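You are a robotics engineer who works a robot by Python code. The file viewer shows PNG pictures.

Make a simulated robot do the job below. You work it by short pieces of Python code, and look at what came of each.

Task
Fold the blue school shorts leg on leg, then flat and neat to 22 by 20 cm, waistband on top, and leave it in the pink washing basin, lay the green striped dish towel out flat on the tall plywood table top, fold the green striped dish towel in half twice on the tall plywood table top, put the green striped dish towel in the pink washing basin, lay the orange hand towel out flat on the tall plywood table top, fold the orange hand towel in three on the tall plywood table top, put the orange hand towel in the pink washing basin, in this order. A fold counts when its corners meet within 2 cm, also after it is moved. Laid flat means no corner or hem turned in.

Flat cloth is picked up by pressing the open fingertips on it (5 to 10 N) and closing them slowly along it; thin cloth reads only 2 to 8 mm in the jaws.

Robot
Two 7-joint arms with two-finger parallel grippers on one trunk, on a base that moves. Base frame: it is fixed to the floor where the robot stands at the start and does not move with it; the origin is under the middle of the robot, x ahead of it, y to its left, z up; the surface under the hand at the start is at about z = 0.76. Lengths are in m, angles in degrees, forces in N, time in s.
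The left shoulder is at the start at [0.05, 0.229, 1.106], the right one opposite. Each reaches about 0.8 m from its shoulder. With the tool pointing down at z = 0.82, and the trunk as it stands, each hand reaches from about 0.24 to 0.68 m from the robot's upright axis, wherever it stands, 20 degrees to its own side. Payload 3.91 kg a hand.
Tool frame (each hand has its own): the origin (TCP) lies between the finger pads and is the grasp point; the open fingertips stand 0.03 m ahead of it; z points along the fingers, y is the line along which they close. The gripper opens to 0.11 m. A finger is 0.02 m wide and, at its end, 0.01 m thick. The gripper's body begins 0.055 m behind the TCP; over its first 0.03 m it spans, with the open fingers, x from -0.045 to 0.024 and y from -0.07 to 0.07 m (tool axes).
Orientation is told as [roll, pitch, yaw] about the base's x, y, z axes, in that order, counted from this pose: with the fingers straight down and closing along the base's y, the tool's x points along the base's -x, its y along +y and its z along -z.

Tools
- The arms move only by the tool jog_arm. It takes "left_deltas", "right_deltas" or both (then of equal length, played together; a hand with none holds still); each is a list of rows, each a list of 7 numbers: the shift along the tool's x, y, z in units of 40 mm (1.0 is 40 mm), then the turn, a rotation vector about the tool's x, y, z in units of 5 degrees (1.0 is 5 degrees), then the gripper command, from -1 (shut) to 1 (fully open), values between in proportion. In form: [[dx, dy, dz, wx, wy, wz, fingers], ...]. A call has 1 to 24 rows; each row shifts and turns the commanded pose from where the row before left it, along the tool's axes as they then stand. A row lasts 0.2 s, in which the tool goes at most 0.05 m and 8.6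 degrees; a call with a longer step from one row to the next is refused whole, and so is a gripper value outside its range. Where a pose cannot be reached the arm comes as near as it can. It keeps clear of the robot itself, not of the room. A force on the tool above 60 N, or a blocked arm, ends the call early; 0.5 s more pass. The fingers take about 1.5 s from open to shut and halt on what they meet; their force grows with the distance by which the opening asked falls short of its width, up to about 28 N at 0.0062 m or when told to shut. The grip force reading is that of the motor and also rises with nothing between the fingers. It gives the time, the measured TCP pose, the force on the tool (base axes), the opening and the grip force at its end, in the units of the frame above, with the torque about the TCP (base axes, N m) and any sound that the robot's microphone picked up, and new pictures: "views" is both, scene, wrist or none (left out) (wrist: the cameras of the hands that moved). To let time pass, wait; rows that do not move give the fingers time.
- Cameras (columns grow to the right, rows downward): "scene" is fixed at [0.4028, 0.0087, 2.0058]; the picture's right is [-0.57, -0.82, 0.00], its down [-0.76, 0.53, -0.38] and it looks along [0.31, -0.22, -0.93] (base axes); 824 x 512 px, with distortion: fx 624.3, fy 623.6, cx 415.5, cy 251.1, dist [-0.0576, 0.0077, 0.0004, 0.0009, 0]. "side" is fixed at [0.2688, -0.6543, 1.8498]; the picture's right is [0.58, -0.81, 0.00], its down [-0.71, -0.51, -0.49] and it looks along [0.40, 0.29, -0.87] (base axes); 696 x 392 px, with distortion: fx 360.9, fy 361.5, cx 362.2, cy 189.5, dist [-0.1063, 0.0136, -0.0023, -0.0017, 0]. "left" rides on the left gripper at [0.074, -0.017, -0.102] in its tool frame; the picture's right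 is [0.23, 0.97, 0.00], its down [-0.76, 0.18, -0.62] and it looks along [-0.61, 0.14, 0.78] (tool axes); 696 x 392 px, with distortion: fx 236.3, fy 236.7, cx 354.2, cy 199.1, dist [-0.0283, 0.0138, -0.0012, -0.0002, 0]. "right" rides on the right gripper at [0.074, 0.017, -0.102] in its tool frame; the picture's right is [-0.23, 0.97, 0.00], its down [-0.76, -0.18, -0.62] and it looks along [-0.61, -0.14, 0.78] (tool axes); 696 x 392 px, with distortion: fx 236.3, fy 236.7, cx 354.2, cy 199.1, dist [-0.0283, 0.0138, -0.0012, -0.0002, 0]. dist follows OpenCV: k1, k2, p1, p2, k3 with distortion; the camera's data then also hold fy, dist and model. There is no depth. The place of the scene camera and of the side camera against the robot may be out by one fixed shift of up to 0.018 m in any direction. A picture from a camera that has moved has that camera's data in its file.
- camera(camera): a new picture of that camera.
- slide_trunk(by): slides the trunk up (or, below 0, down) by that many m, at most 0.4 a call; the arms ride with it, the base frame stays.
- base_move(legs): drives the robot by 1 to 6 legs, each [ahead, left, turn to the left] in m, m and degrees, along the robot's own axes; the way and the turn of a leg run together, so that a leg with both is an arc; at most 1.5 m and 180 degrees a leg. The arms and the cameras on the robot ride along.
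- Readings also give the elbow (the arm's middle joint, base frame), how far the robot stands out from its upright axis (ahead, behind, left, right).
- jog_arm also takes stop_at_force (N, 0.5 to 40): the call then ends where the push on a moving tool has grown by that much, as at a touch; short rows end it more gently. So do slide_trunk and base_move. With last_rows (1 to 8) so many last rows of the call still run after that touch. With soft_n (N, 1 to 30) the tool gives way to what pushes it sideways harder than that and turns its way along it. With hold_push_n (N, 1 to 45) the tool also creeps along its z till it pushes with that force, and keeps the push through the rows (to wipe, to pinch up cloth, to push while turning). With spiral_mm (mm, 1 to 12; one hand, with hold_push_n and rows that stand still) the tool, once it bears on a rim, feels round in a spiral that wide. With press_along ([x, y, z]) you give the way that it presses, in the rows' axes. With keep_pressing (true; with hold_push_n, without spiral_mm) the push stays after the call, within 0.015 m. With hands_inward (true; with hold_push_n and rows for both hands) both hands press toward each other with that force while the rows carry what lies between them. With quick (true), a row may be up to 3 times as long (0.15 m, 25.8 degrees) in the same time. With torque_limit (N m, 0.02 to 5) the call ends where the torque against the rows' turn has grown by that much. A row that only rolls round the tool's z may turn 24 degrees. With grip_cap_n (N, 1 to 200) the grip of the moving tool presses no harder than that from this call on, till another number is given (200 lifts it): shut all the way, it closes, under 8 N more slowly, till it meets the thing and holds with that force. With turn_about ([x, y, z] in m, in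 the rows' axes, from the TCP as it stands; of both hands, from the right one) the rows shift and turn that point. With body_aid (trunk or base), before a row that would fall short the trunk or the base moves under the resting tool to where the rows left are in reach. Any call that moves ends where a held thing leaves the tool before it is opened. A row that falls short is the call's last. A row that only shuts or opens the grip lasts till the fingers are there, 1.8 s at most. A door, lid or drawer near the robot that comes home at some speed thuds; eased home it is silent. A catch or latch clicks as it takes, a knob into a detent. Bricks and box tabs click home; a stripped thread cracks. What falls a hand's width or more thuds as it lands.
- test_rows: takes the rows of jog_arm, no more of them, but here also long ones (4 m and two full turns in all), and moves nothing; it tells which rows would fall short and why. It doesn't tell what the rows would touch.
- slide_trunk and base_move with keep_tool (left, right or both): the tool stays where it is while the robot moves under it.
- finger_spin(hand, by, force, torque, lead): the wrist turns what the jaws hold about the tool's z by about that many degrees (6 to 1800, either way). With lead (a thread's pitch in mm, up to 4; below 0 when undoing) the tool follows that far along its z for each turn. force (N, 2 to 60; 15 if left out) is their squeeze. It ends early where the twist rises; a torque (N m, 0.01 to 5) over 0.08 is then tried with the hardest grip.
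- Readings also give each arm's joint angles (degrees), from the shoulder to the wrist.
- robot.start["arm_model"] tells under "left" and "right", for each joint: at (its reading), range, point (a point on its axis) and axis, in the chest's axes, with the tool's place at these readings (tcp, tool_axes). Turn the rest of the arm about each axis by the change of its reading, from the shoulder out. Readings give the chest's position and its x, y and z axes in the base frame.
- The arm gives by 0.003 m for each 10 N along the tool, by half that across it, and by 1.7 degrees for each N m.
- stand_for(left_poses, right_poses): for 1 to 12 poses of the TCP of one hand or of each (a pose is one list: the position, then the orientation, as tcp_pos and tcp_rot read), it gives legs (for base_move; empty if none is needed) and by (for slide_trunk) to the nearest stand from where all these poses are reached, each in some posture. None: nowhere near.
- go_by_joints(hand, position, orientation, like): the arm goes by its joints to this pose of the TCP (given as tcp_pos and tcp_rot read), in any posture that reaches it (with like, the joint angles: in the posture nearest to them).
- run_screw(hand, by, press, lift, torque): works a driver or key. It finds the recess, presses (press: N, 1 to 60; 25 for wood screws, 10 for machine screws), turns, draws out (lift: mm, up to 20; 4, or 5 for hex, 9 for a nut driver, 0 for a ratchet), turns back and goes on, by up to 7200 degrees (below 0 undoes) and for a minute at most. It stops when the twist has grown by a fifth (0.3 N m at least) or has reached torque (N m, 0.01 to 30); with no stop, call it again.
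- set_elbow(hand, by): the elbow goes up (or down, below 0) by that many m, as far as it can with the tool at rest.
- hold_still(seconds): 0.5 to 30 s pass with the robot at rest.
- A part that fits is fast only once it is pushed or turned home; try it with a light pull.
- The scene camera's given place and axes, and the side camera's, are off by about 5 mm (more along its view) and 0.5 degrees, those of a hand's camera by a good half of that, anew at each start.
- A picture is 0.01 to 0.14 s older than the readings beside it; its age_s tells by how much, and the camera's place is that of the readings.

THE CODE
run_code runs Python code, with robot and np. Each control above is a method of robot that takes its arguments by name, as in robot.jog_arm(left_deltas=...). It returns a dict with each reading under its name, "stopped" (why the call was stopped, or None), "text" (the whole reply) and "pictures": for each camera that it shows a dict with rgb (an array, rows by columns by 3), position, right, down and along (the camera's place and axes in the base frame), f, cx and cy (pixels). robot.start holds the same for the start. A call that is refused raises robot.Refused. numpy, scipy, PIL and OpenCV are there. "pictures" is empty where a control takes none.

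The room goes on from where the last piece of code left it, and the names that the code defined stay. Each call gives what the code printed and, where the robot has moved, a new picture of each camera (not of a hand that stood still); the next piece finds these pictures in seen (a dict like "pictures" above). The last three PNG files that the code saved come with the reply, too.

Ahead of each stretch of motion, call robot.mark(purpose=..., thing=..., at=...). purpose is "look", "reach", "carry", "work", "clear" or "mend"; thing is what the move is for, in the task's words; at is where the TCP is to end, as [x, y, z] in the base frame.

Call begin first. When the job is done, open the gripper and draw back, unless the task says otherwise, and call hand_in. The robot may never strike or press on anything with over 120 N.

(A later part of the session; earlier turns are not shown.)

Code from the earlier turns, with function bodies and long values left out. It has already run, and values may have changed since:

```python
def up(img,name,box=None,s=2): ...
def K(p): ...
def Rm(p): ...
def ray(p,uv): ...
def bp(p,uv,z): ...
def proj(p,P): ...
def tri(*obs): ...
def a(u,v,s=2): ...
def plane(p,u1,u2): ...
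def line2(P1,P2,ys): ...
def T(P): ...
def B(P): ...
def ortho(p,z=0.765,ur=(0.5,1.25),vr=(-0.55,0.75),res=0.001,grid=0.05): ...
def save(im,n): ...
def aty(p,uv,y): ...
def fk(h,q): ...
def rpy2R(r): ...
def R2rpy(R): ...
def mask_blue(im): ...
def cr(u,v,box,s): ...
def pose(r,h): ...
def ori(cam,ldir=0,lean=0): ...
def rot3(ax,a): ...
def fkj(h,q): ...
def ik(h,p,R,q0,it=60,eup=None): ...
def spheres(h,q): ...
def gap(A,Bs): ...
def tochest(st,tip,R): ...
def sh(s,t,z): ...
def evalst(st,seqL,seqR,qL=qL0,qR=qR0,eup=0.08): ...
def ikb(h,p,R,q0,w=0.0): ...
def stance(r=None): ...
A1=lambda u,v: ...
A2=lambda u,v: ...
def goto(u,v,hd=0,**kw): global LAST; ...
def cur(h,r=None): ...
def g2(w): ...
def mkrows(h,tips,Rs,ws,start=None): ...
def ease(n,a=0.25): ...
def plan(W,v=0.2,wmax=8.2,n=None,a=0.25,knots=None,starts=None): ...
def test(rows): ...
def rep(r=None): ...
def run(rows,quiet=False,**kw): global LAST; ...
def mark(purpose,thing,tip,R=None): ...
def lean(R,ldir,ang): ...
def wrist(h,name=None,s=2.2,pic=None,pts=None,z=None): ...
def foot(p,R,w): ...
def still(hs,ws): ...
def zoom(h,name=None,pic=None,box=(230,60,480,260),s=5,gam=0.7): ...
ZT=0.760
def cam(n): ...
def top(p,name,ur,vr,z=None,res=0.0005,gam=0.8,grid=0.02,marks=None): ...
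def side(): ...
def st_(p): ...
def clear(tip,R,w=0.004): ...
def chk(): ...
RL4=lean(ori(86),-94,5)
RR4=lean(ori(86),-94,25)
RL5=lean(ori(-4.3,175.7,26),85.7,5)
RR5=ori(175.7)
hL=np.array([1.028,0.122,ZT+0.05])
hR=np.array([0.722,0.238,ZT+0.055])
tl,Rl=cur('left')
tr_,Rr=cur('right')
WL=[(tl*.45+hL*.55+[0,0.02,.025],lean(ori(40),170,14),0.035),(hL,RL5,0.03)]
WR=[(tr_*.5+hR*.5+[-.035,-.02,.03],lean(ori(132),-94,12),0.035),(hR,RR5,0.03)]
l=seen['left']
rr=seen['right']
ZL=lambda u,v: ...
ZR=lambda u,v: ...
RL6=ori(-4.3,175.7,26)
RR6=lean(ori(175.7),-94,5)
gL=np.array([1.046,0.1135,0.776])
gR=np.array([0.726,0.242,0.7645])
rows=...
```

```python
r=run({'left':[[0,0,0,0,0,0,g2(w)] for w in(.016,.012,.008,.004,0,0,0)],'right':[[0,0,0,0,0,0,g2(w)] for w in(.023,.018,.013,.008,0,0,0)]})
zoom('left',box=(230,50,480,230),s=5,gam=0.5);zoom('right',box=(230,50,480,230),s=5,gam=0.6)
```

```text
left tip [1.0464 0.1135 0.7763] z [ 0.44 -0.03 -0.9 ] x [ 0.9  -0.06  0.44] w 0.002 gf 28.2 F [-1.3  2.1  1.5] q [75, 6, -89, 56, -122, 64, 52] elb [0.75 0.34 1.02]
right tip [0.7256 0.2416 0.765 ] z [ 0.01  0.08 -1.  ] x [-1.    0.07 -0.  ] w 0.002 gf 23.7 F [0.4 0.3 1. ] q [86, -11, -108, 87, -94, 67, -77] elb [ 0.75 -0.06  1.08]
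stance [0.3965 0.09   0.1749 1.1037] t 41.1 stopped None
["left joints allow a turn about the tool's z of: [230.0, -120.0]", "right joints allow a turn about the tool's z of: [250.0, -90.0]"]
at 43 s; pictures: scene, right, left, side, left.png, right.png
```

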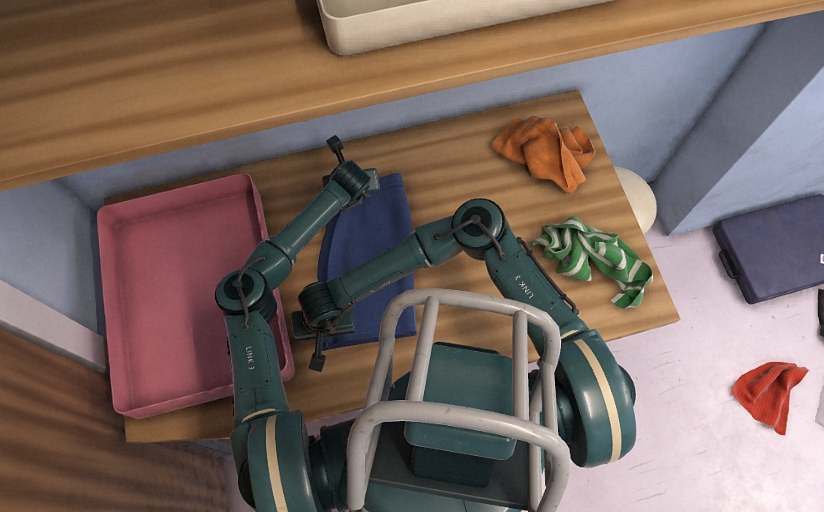

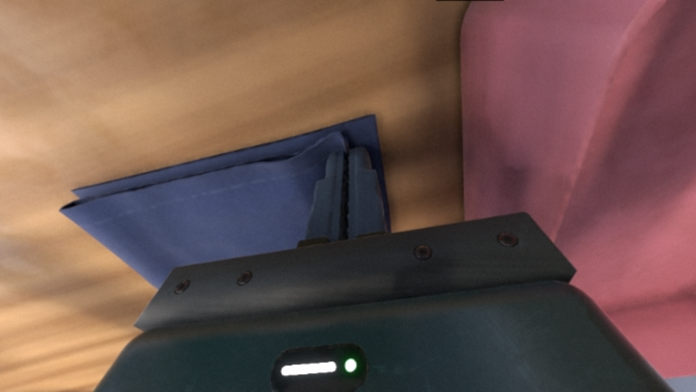

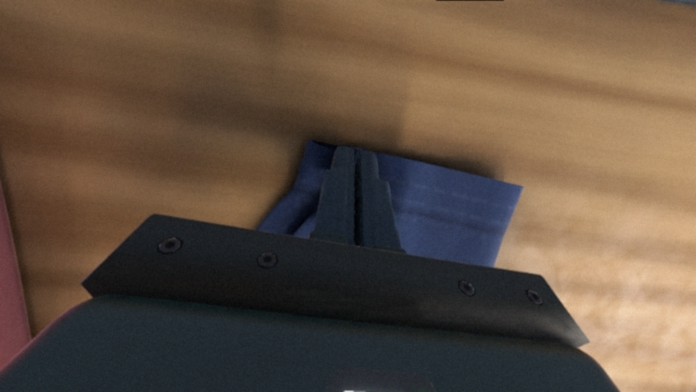

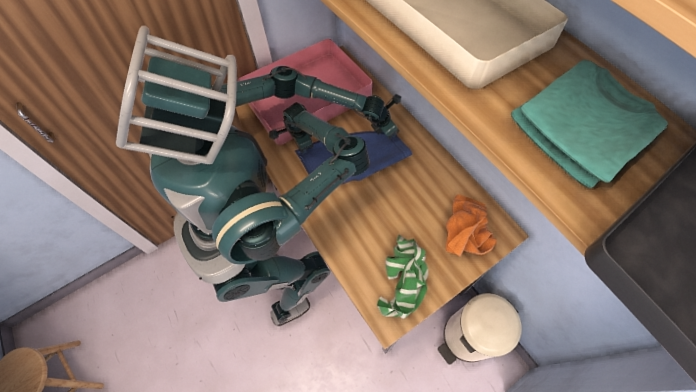

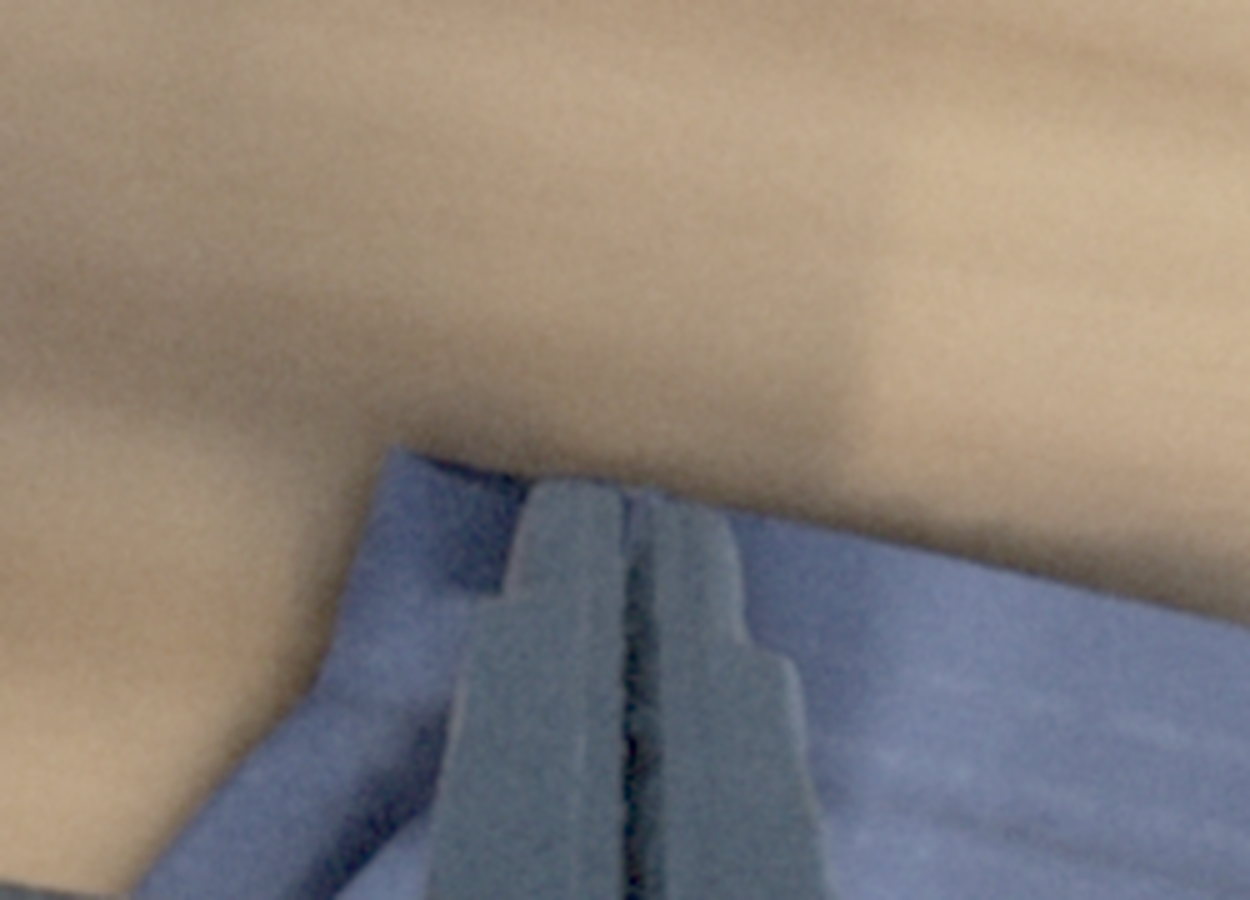

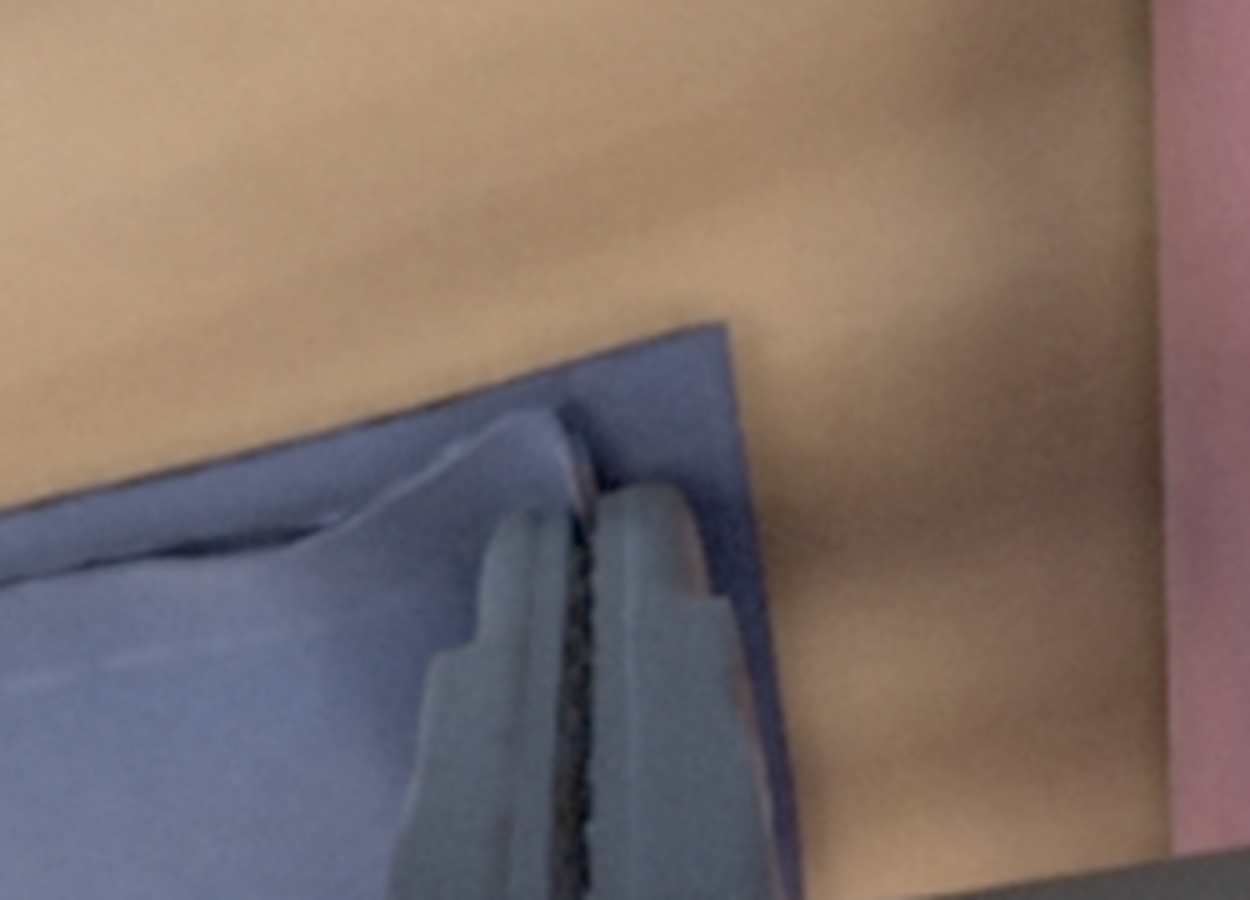

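```python
tl,Rl=cur('left'); tr_,Rr=cur('right')
RL7=lean(ori(-4.3,175.7,22),85.7,30)
WL=[(tl+[0,0.002,0.010],lean(Rl,85.7,6),0),(np.array([1.048,0.140,0.785]),RL7,0)]
WR=[(tr_+[0,0.002,0.012],None,0),(np.array([0.724,0.256,0.780]),ori(175.7),0)]
rows=plan({'left':WL,'right':WR},v=0.04,wmax=5); chk(); test(rows)
r=run(rows)
zoom('left',box=(230,50,530,230),s=4,gam=0.5);zoom('right',box=(30,50,480,270),s=3,gam=0.6); top(cam('scene'),'a.png',(0.62,1.10),(-0.14,0.36))
```

```text
left body over table 0.044 to basin 0.047 top 1.038
right body over table 0.088 to basin 0.013 top 1.041
8 rows: every row is in reach
left tip [1.048  0.1396 0.7846] z [ 0.34 -0.49 -0.8 ] x [0.94 0.12 0.33] w 0.002 gf 28.4 F [-0.8  0.4  0.2] q [67, 20, -73, 59, -99, 51, 32] elb [0.72 0.41 0.99]
right tip [0.7247 0.2563 0.7793] z [-0.01  0.01 -1.  ] x [-1.    0.08  0.01] w 0.002 gf 24.1 F [ 0.  -0.9  0. ] q [87, -16, -107, 80, -90, 73, -79] elb [ 0.74 -0.03  1.08]
stance [0.3967 0.09   0.1695 1.1037] t 49.7 stopped None
["left joints allow a turn about the tool's z of: [200.0, -140.0]", "right joints allow a turn about the tool's z of: [250.0, -90.0]"]
at 50 s; pictures: scene, right, left, side, left.png, right.png, a.png
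```

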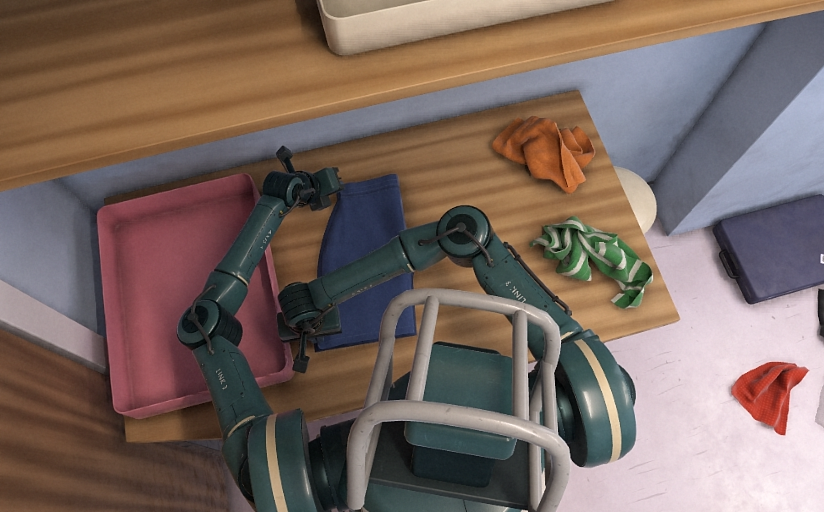

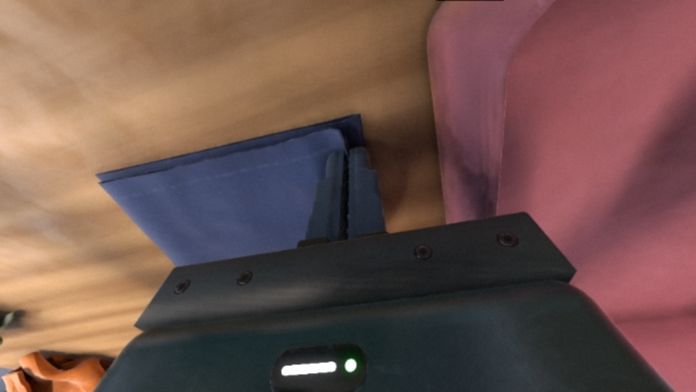

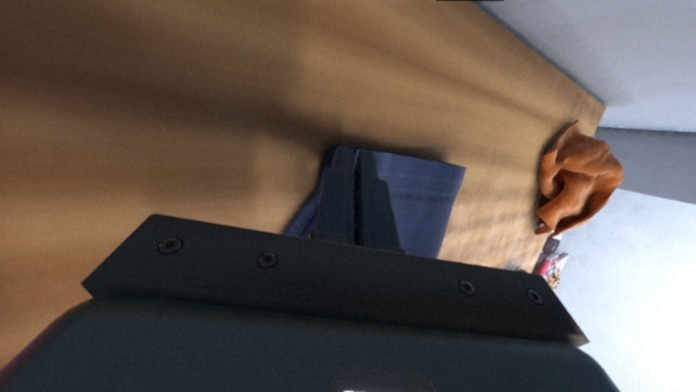

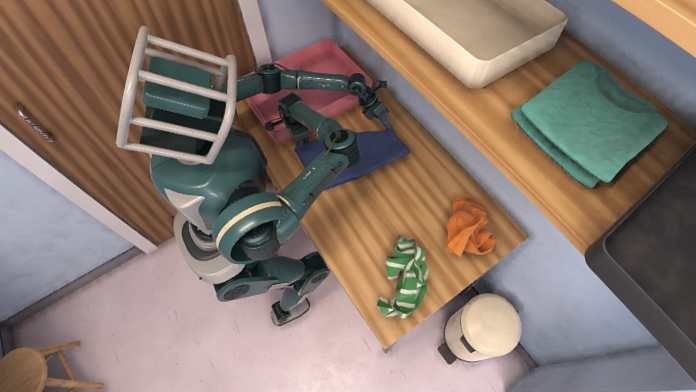

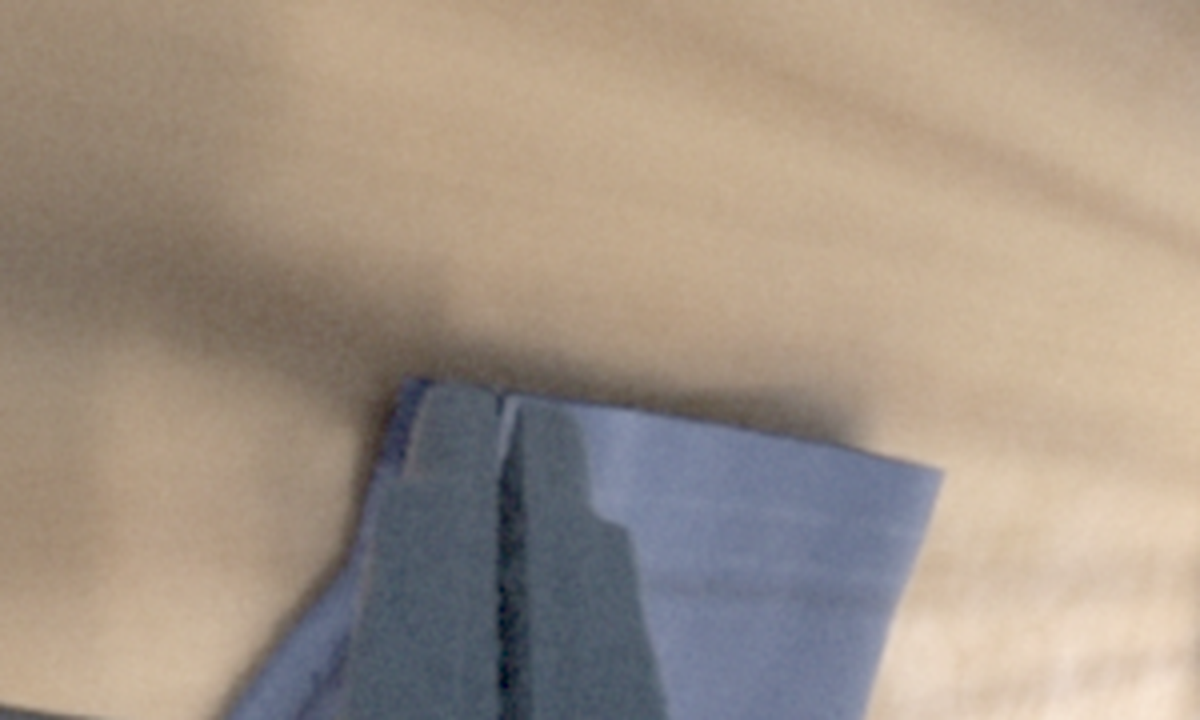

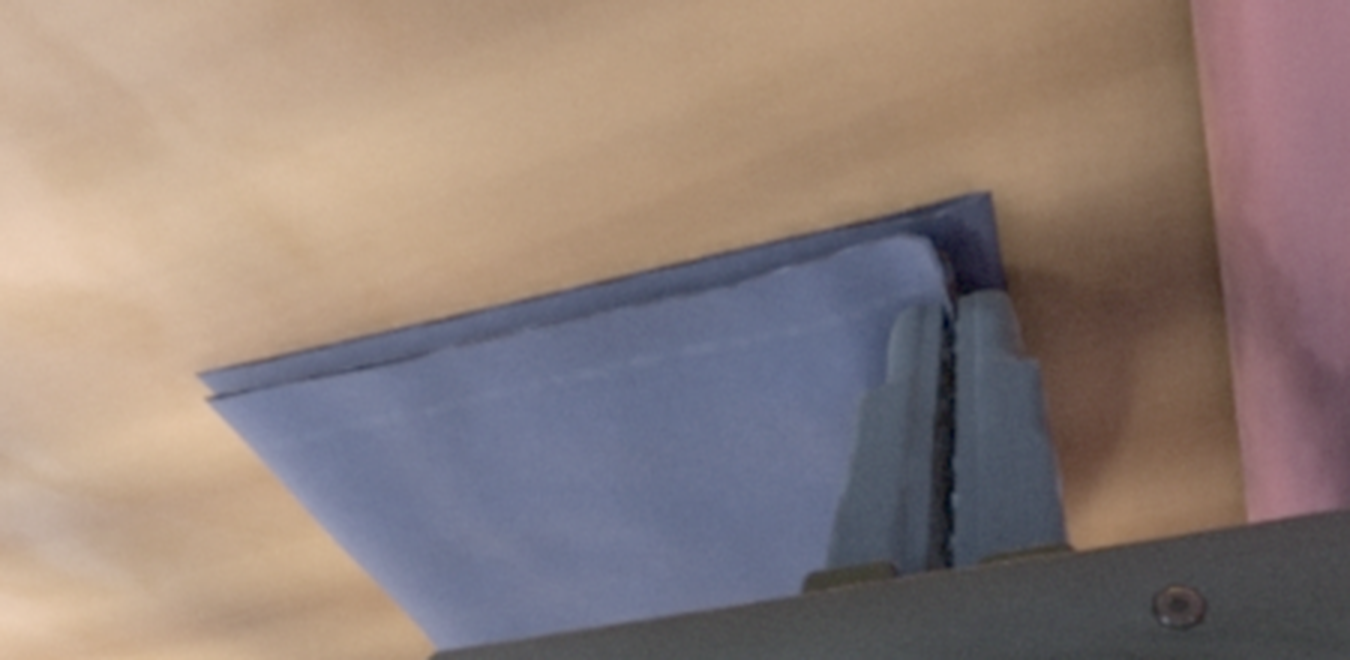

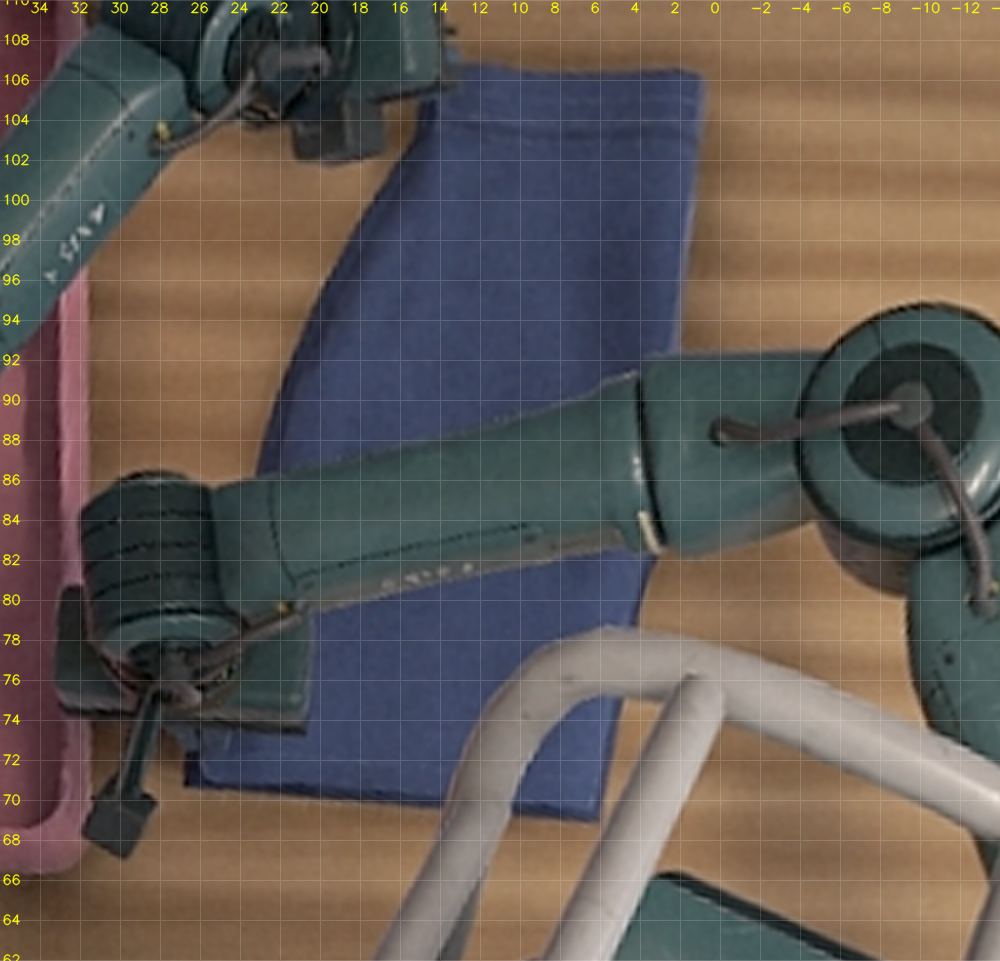

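```python
tl,Rl=cur('left'); tr_,Rr=cur('right')
WL=[(tl+[0,0.002,-0.005],None,0.0),(tl+[0,0.011,-0.003],None,0.016),(tl+[0,0.028,0.002],None,0.018),(tl+[-.005,0.045,0.03],None,0.02)]
WR=[(tr_+[0,0.001,-0.005],None,0.0),(tr_+[0,0.008,-0.005],None,0.014),(tr_+[0,0.016,-0.003],None,0.014),(tr_+[0,0.016,0.035],lean(Rr,-94,4),0.014)]
rows=plan({'left':WL,'right':WR},n=13,a=0,knots=[0,.15,.5,.75,1]); chk(); test(rows)
mark('clear','blue school shorts',WL[-1][0],Rl)
r=run(rows)
zoom('left',box=(230,50,530,230),s=4,gam=0.5);zoom('right',box=(30,50,480,270),s=3,gam=0.6); top(cam('scene'),'a.png',(0.62,1.10),(-0.14,0.36))
```

```text
left body over table 0.038 to basin 0.018 top 1.05
right body over table 0.099 to basin 0.01 top 1.077
13 rows: every row is in reach
left tip [1.0426 0.1846 0.8142] z [ 0.34 -0.49 -0.8 ] x [0.94 0.12 0.33] w 0.0207 gf 0.1 F [-0.7  0.8 -0.2] q [68, 28, -71, 66, -96, 55, 32] elb [0.71 0.45 1.  ]
right tip [0.7247 0.2718 0.8145] z [ 0.    0.07 -1.  ] x [-1.    0.08  0.  ] w 0.0122 gf 0.0 F [ 0.1 -0.1 -0.7] q [90, -15, -103, 82, -89, 73, -78] elb [ 0.74 -0.04  1.1 ]
stance [0.3966 0.0901 0.1695 1.1037] t 53.1 stopped None
["left joints allow a turn about the tool's z of: [200.0, -140.0]", "right joints allow a turn about the tool's z of: [250.0, -90.0]"]
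at 53 s; pictures: scene, right, left, side, left.png, right.png, a.png
```

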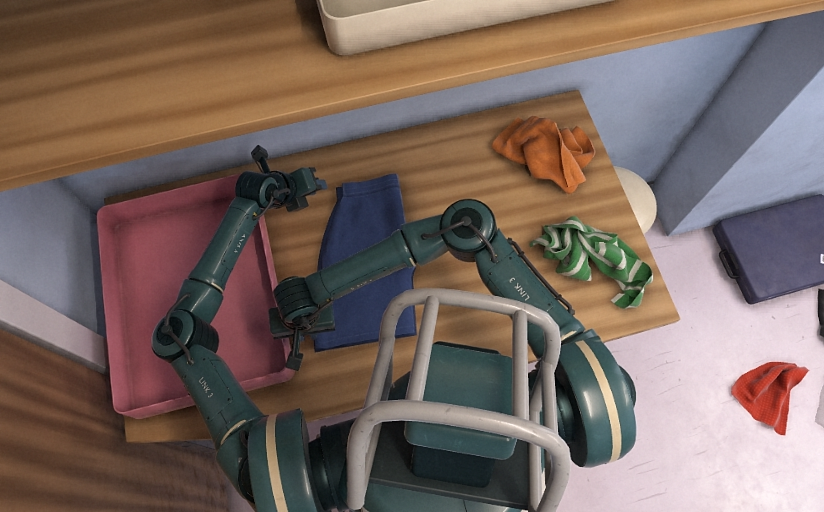

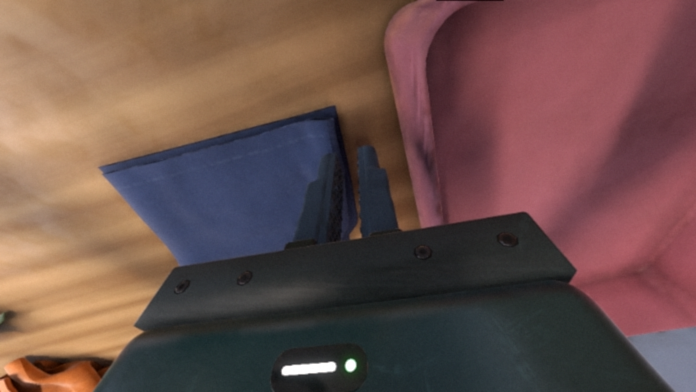

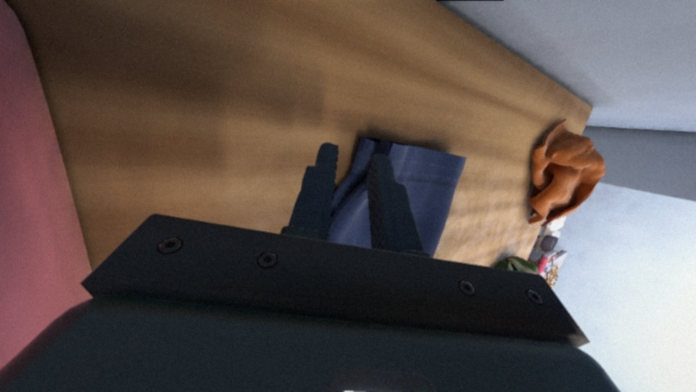

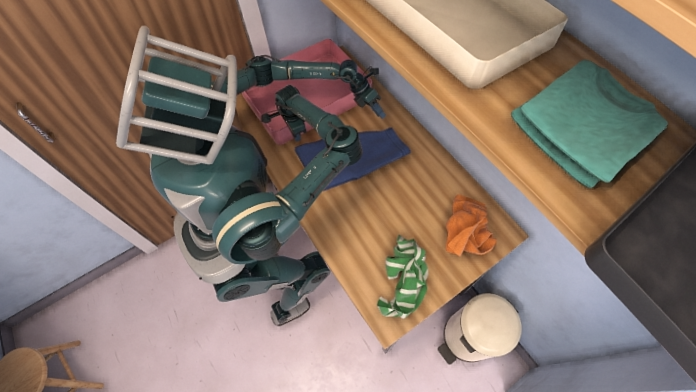

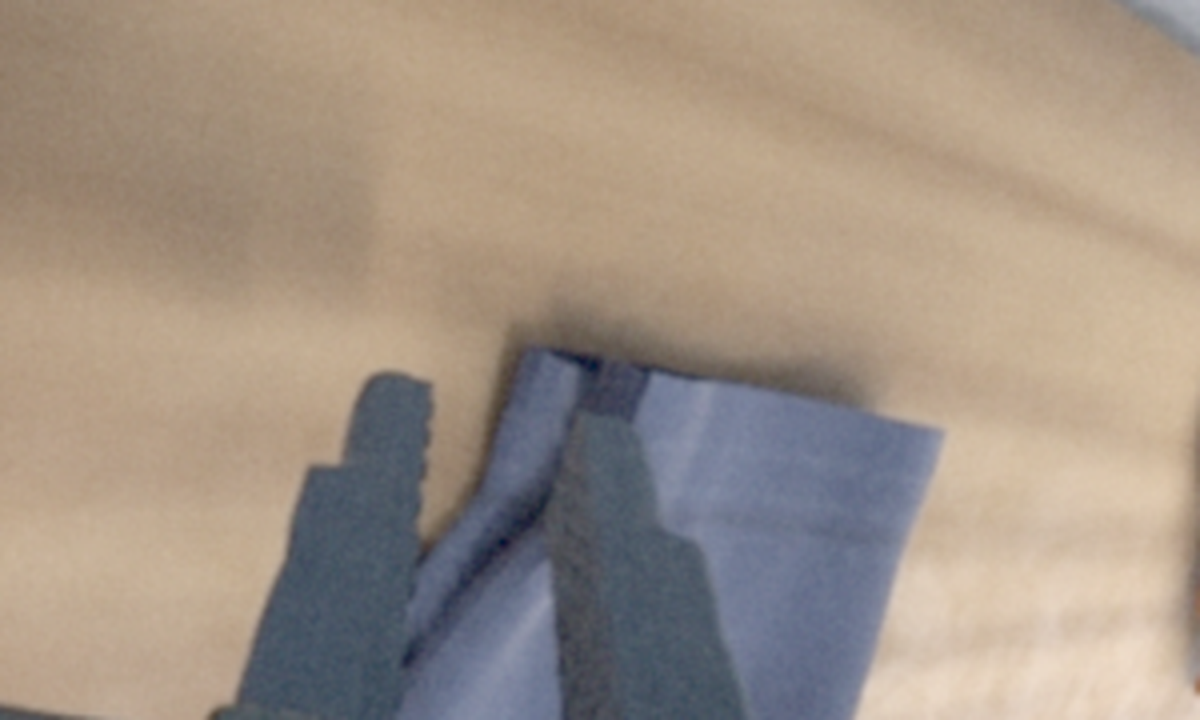

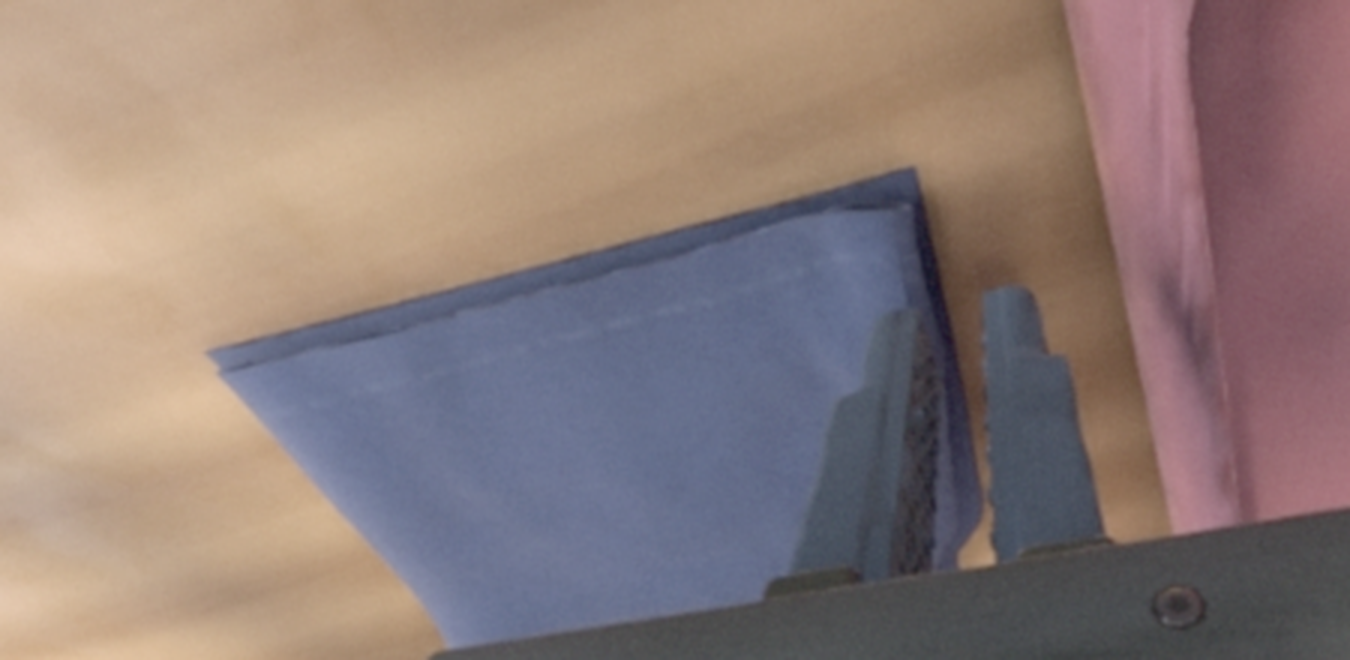

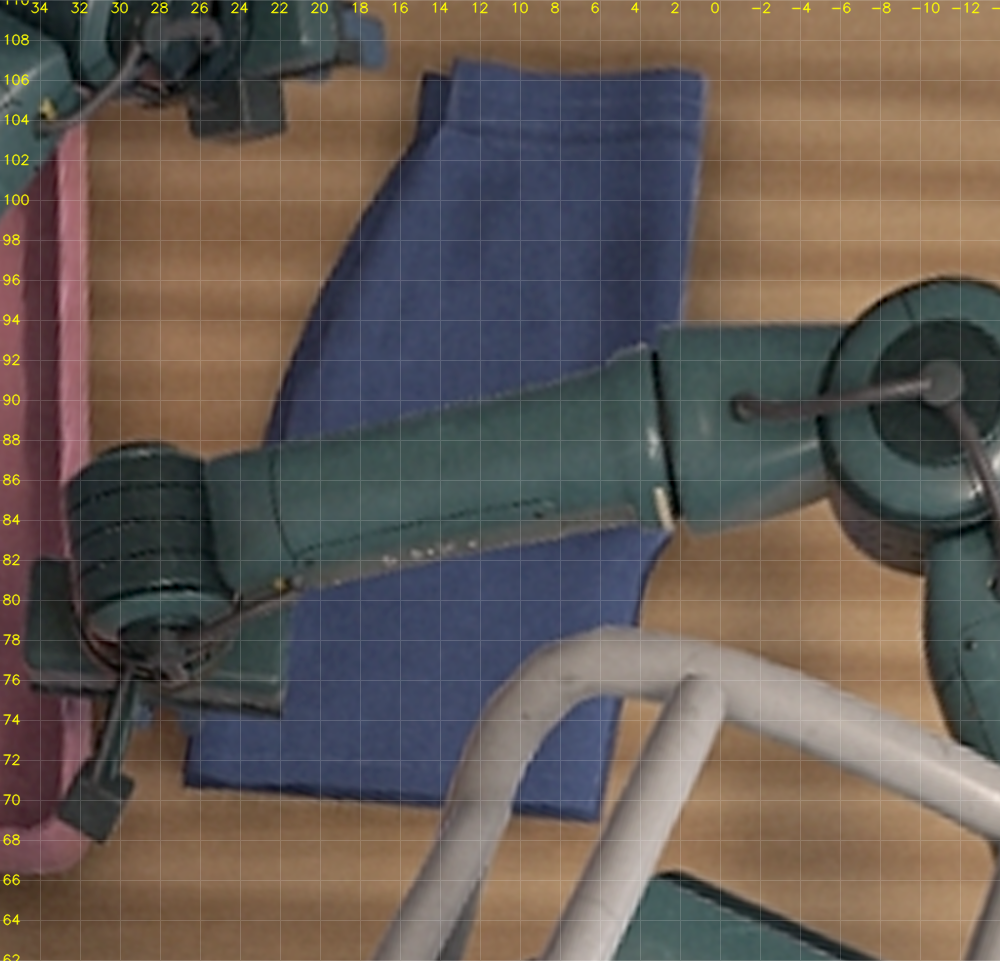

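```python
RL8=ori(-4.3,175.7,24)
WL=[([1.049,0.145,0.812],lean(RL8,85.7,12),0.004),([1.050,0.114,0.796],RL8,0.0),([1.050,0.122,0.782],RL8,0),([1.050,0.140,0.7745],RL8,0)]
rows=plan({'left':WL},v=0.07); chk()
mark('mend','blue school shorts',WL[-1][0],RL8)
r=run(rows,quiet=True)
r=run(still(('left',),[0]*4),hold_push_n=5)
zoom('left',box=(230,50,530,230),s=4,gam=0.5)
```

```text
left body over table 0.074 to basin 0.025 top 1.063
left tip [1.0508 0.1395 0.7735] z [ 0.41 -0.03 -0.91] x [ 0.91 -0.07  0.41] w 0.0 gf 20.9 F [-0.8  0.8  3.6] q [85, 7, -109, 55, -102, 54, 52] elb [0.75 0.34 1.07]
right tip [0.7244 0.2717 0.8143] z [ 0.    0.07 -1.  ] x [-1.    0.08  0.  ] w 0.0122 gf 0.1 F [ 0.4 -0.1 -0.1] q [90, -15, -103, 82, -89, 73, -78] elb [ 0.74 -0.04  1.1 ]
stance [0.3966 0.0904 0.1749 1.1045] t 57.4 stopped None
["left joints allow a turn about the tool's z of: [220.0, -120.0]"]
at 57 s; pictures: scene, left, side, left.png
```

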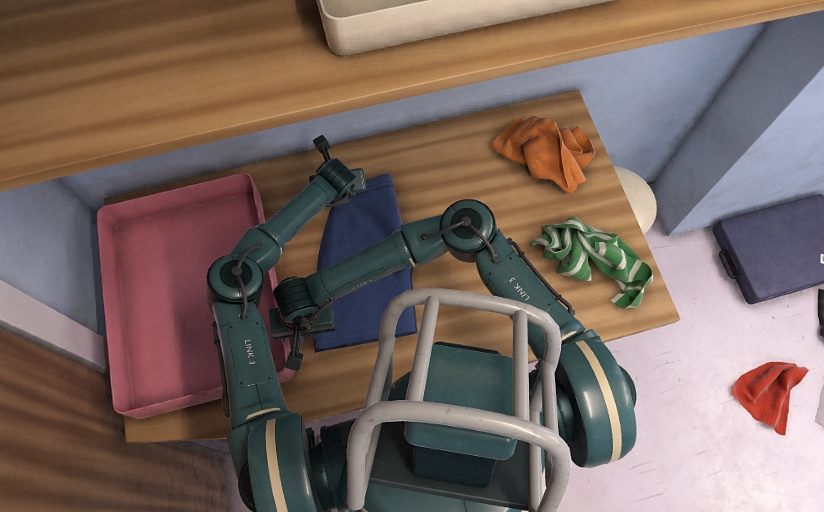

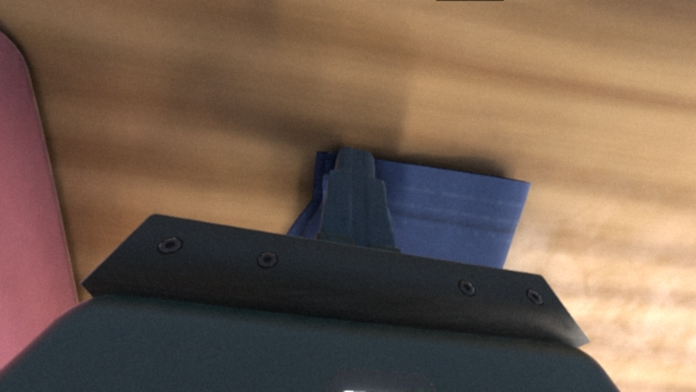

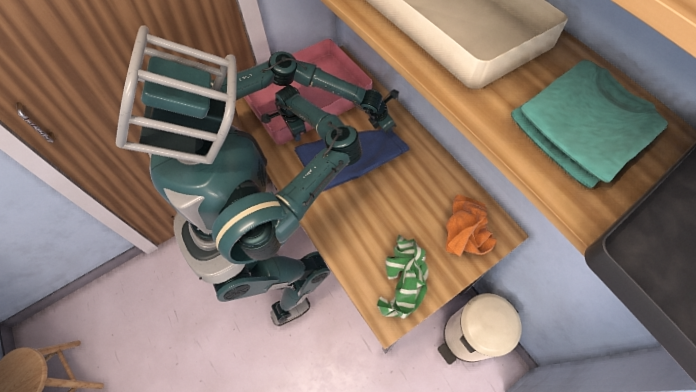

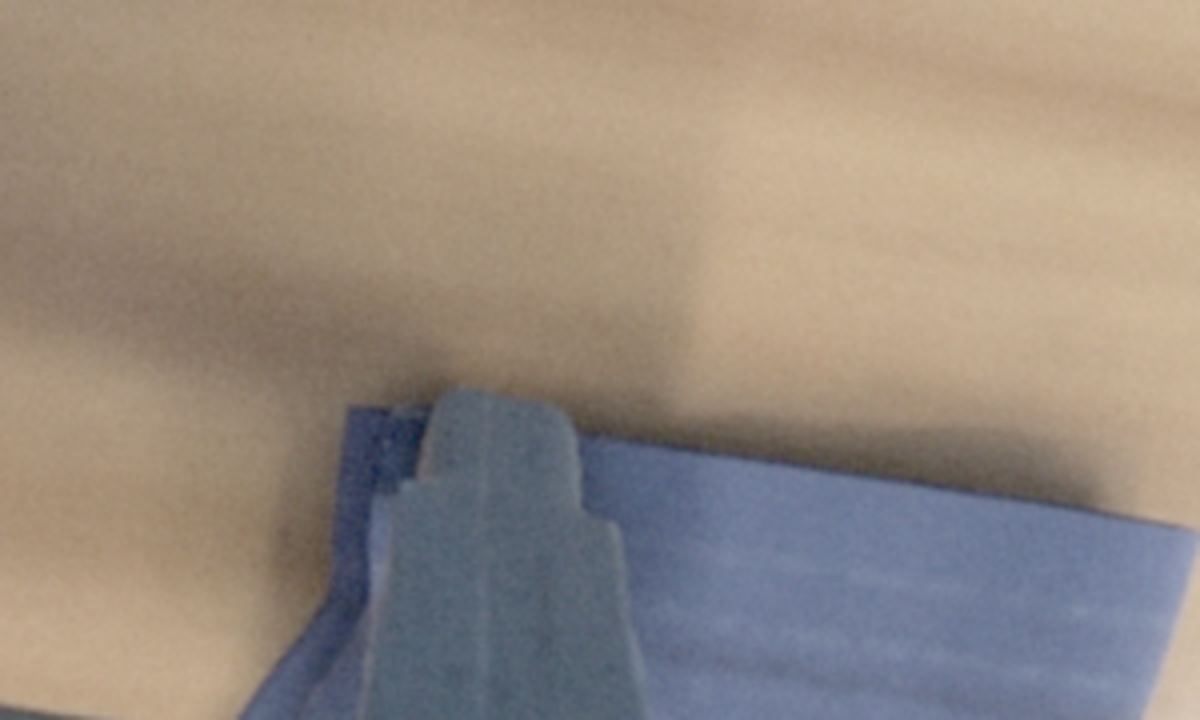

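```python
tl,Rl=cur('left'); tr_,Rr=cur('right')
hL=np.array([0.885,0.21,0.835]); hR=np.array([0.872,0.02,0.835])
WL=[(tl+[-.005,0,0.03],None,0.008),(hL*.5+tl*.5+[0,.01,.045],lean(ori(42),170,10),0.03),(hL,RL4,0.05)]
WR=[(tr_+[0,-0.03,0.025],lean(ori(168),-94,6),0.02),(hR*.55+tr_*.45+[-.02,-.02,.035],lean(ori(128),-94,14),0.035),(hR,RR4,0.05)]
rows=plan({'left':WL,'right':WR},v=0.18); test(rows); chk()
mark('reach','blue school shorts',hL,RL4)
r=run(rows)
top(cam('scene'),'a.png',(0.62,1.10),(-0.14,0.36)); top(cam('right'),'b.png',(0.62,1.10),(-0.14,0.36));top(cam('left'),'c.png',(0.62,1.10),(-0.14,0.36),z=0.768)
```

```text
15 rows: every row is in reach
left body over table 0.082 to basin 0.09 top 1.113
right body over table 0.133 to basin 0.026 top 1.124
left tip [0.8851 0.2095 0.8337] z [ 0.    0.09 -1.  ] x [0.07 0.99 0.09] w 0.05 gf 0.1 F [0.1 0.5 0.2] q [95, 26, -107, 90, -88, 80, 149] elb [0.73 0.44 1.12]
right tip [0.8727 0.0201 0.8354] z [ 0.03  0.42 -0.91] x [0.07 0.9  0.42] w 0.0493 gf 0.1 F [ 0.7 -0.1  1.1] q [86, 39, -98, 98, -82, 59, -31] elb [ 0.7  -0.32  1.08]
stance [0.3969 0.0905 0.1749 1.105 ] t 60.9 stopped None
["left joints allow a turn about the tool's z of: [320.0, -20.0]", "right joints allow a turn about the tool's z of: [230.0, -140.0]"]
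at 61 s; pictures: scene, right, left, side, a.png, b.png, c.png
```

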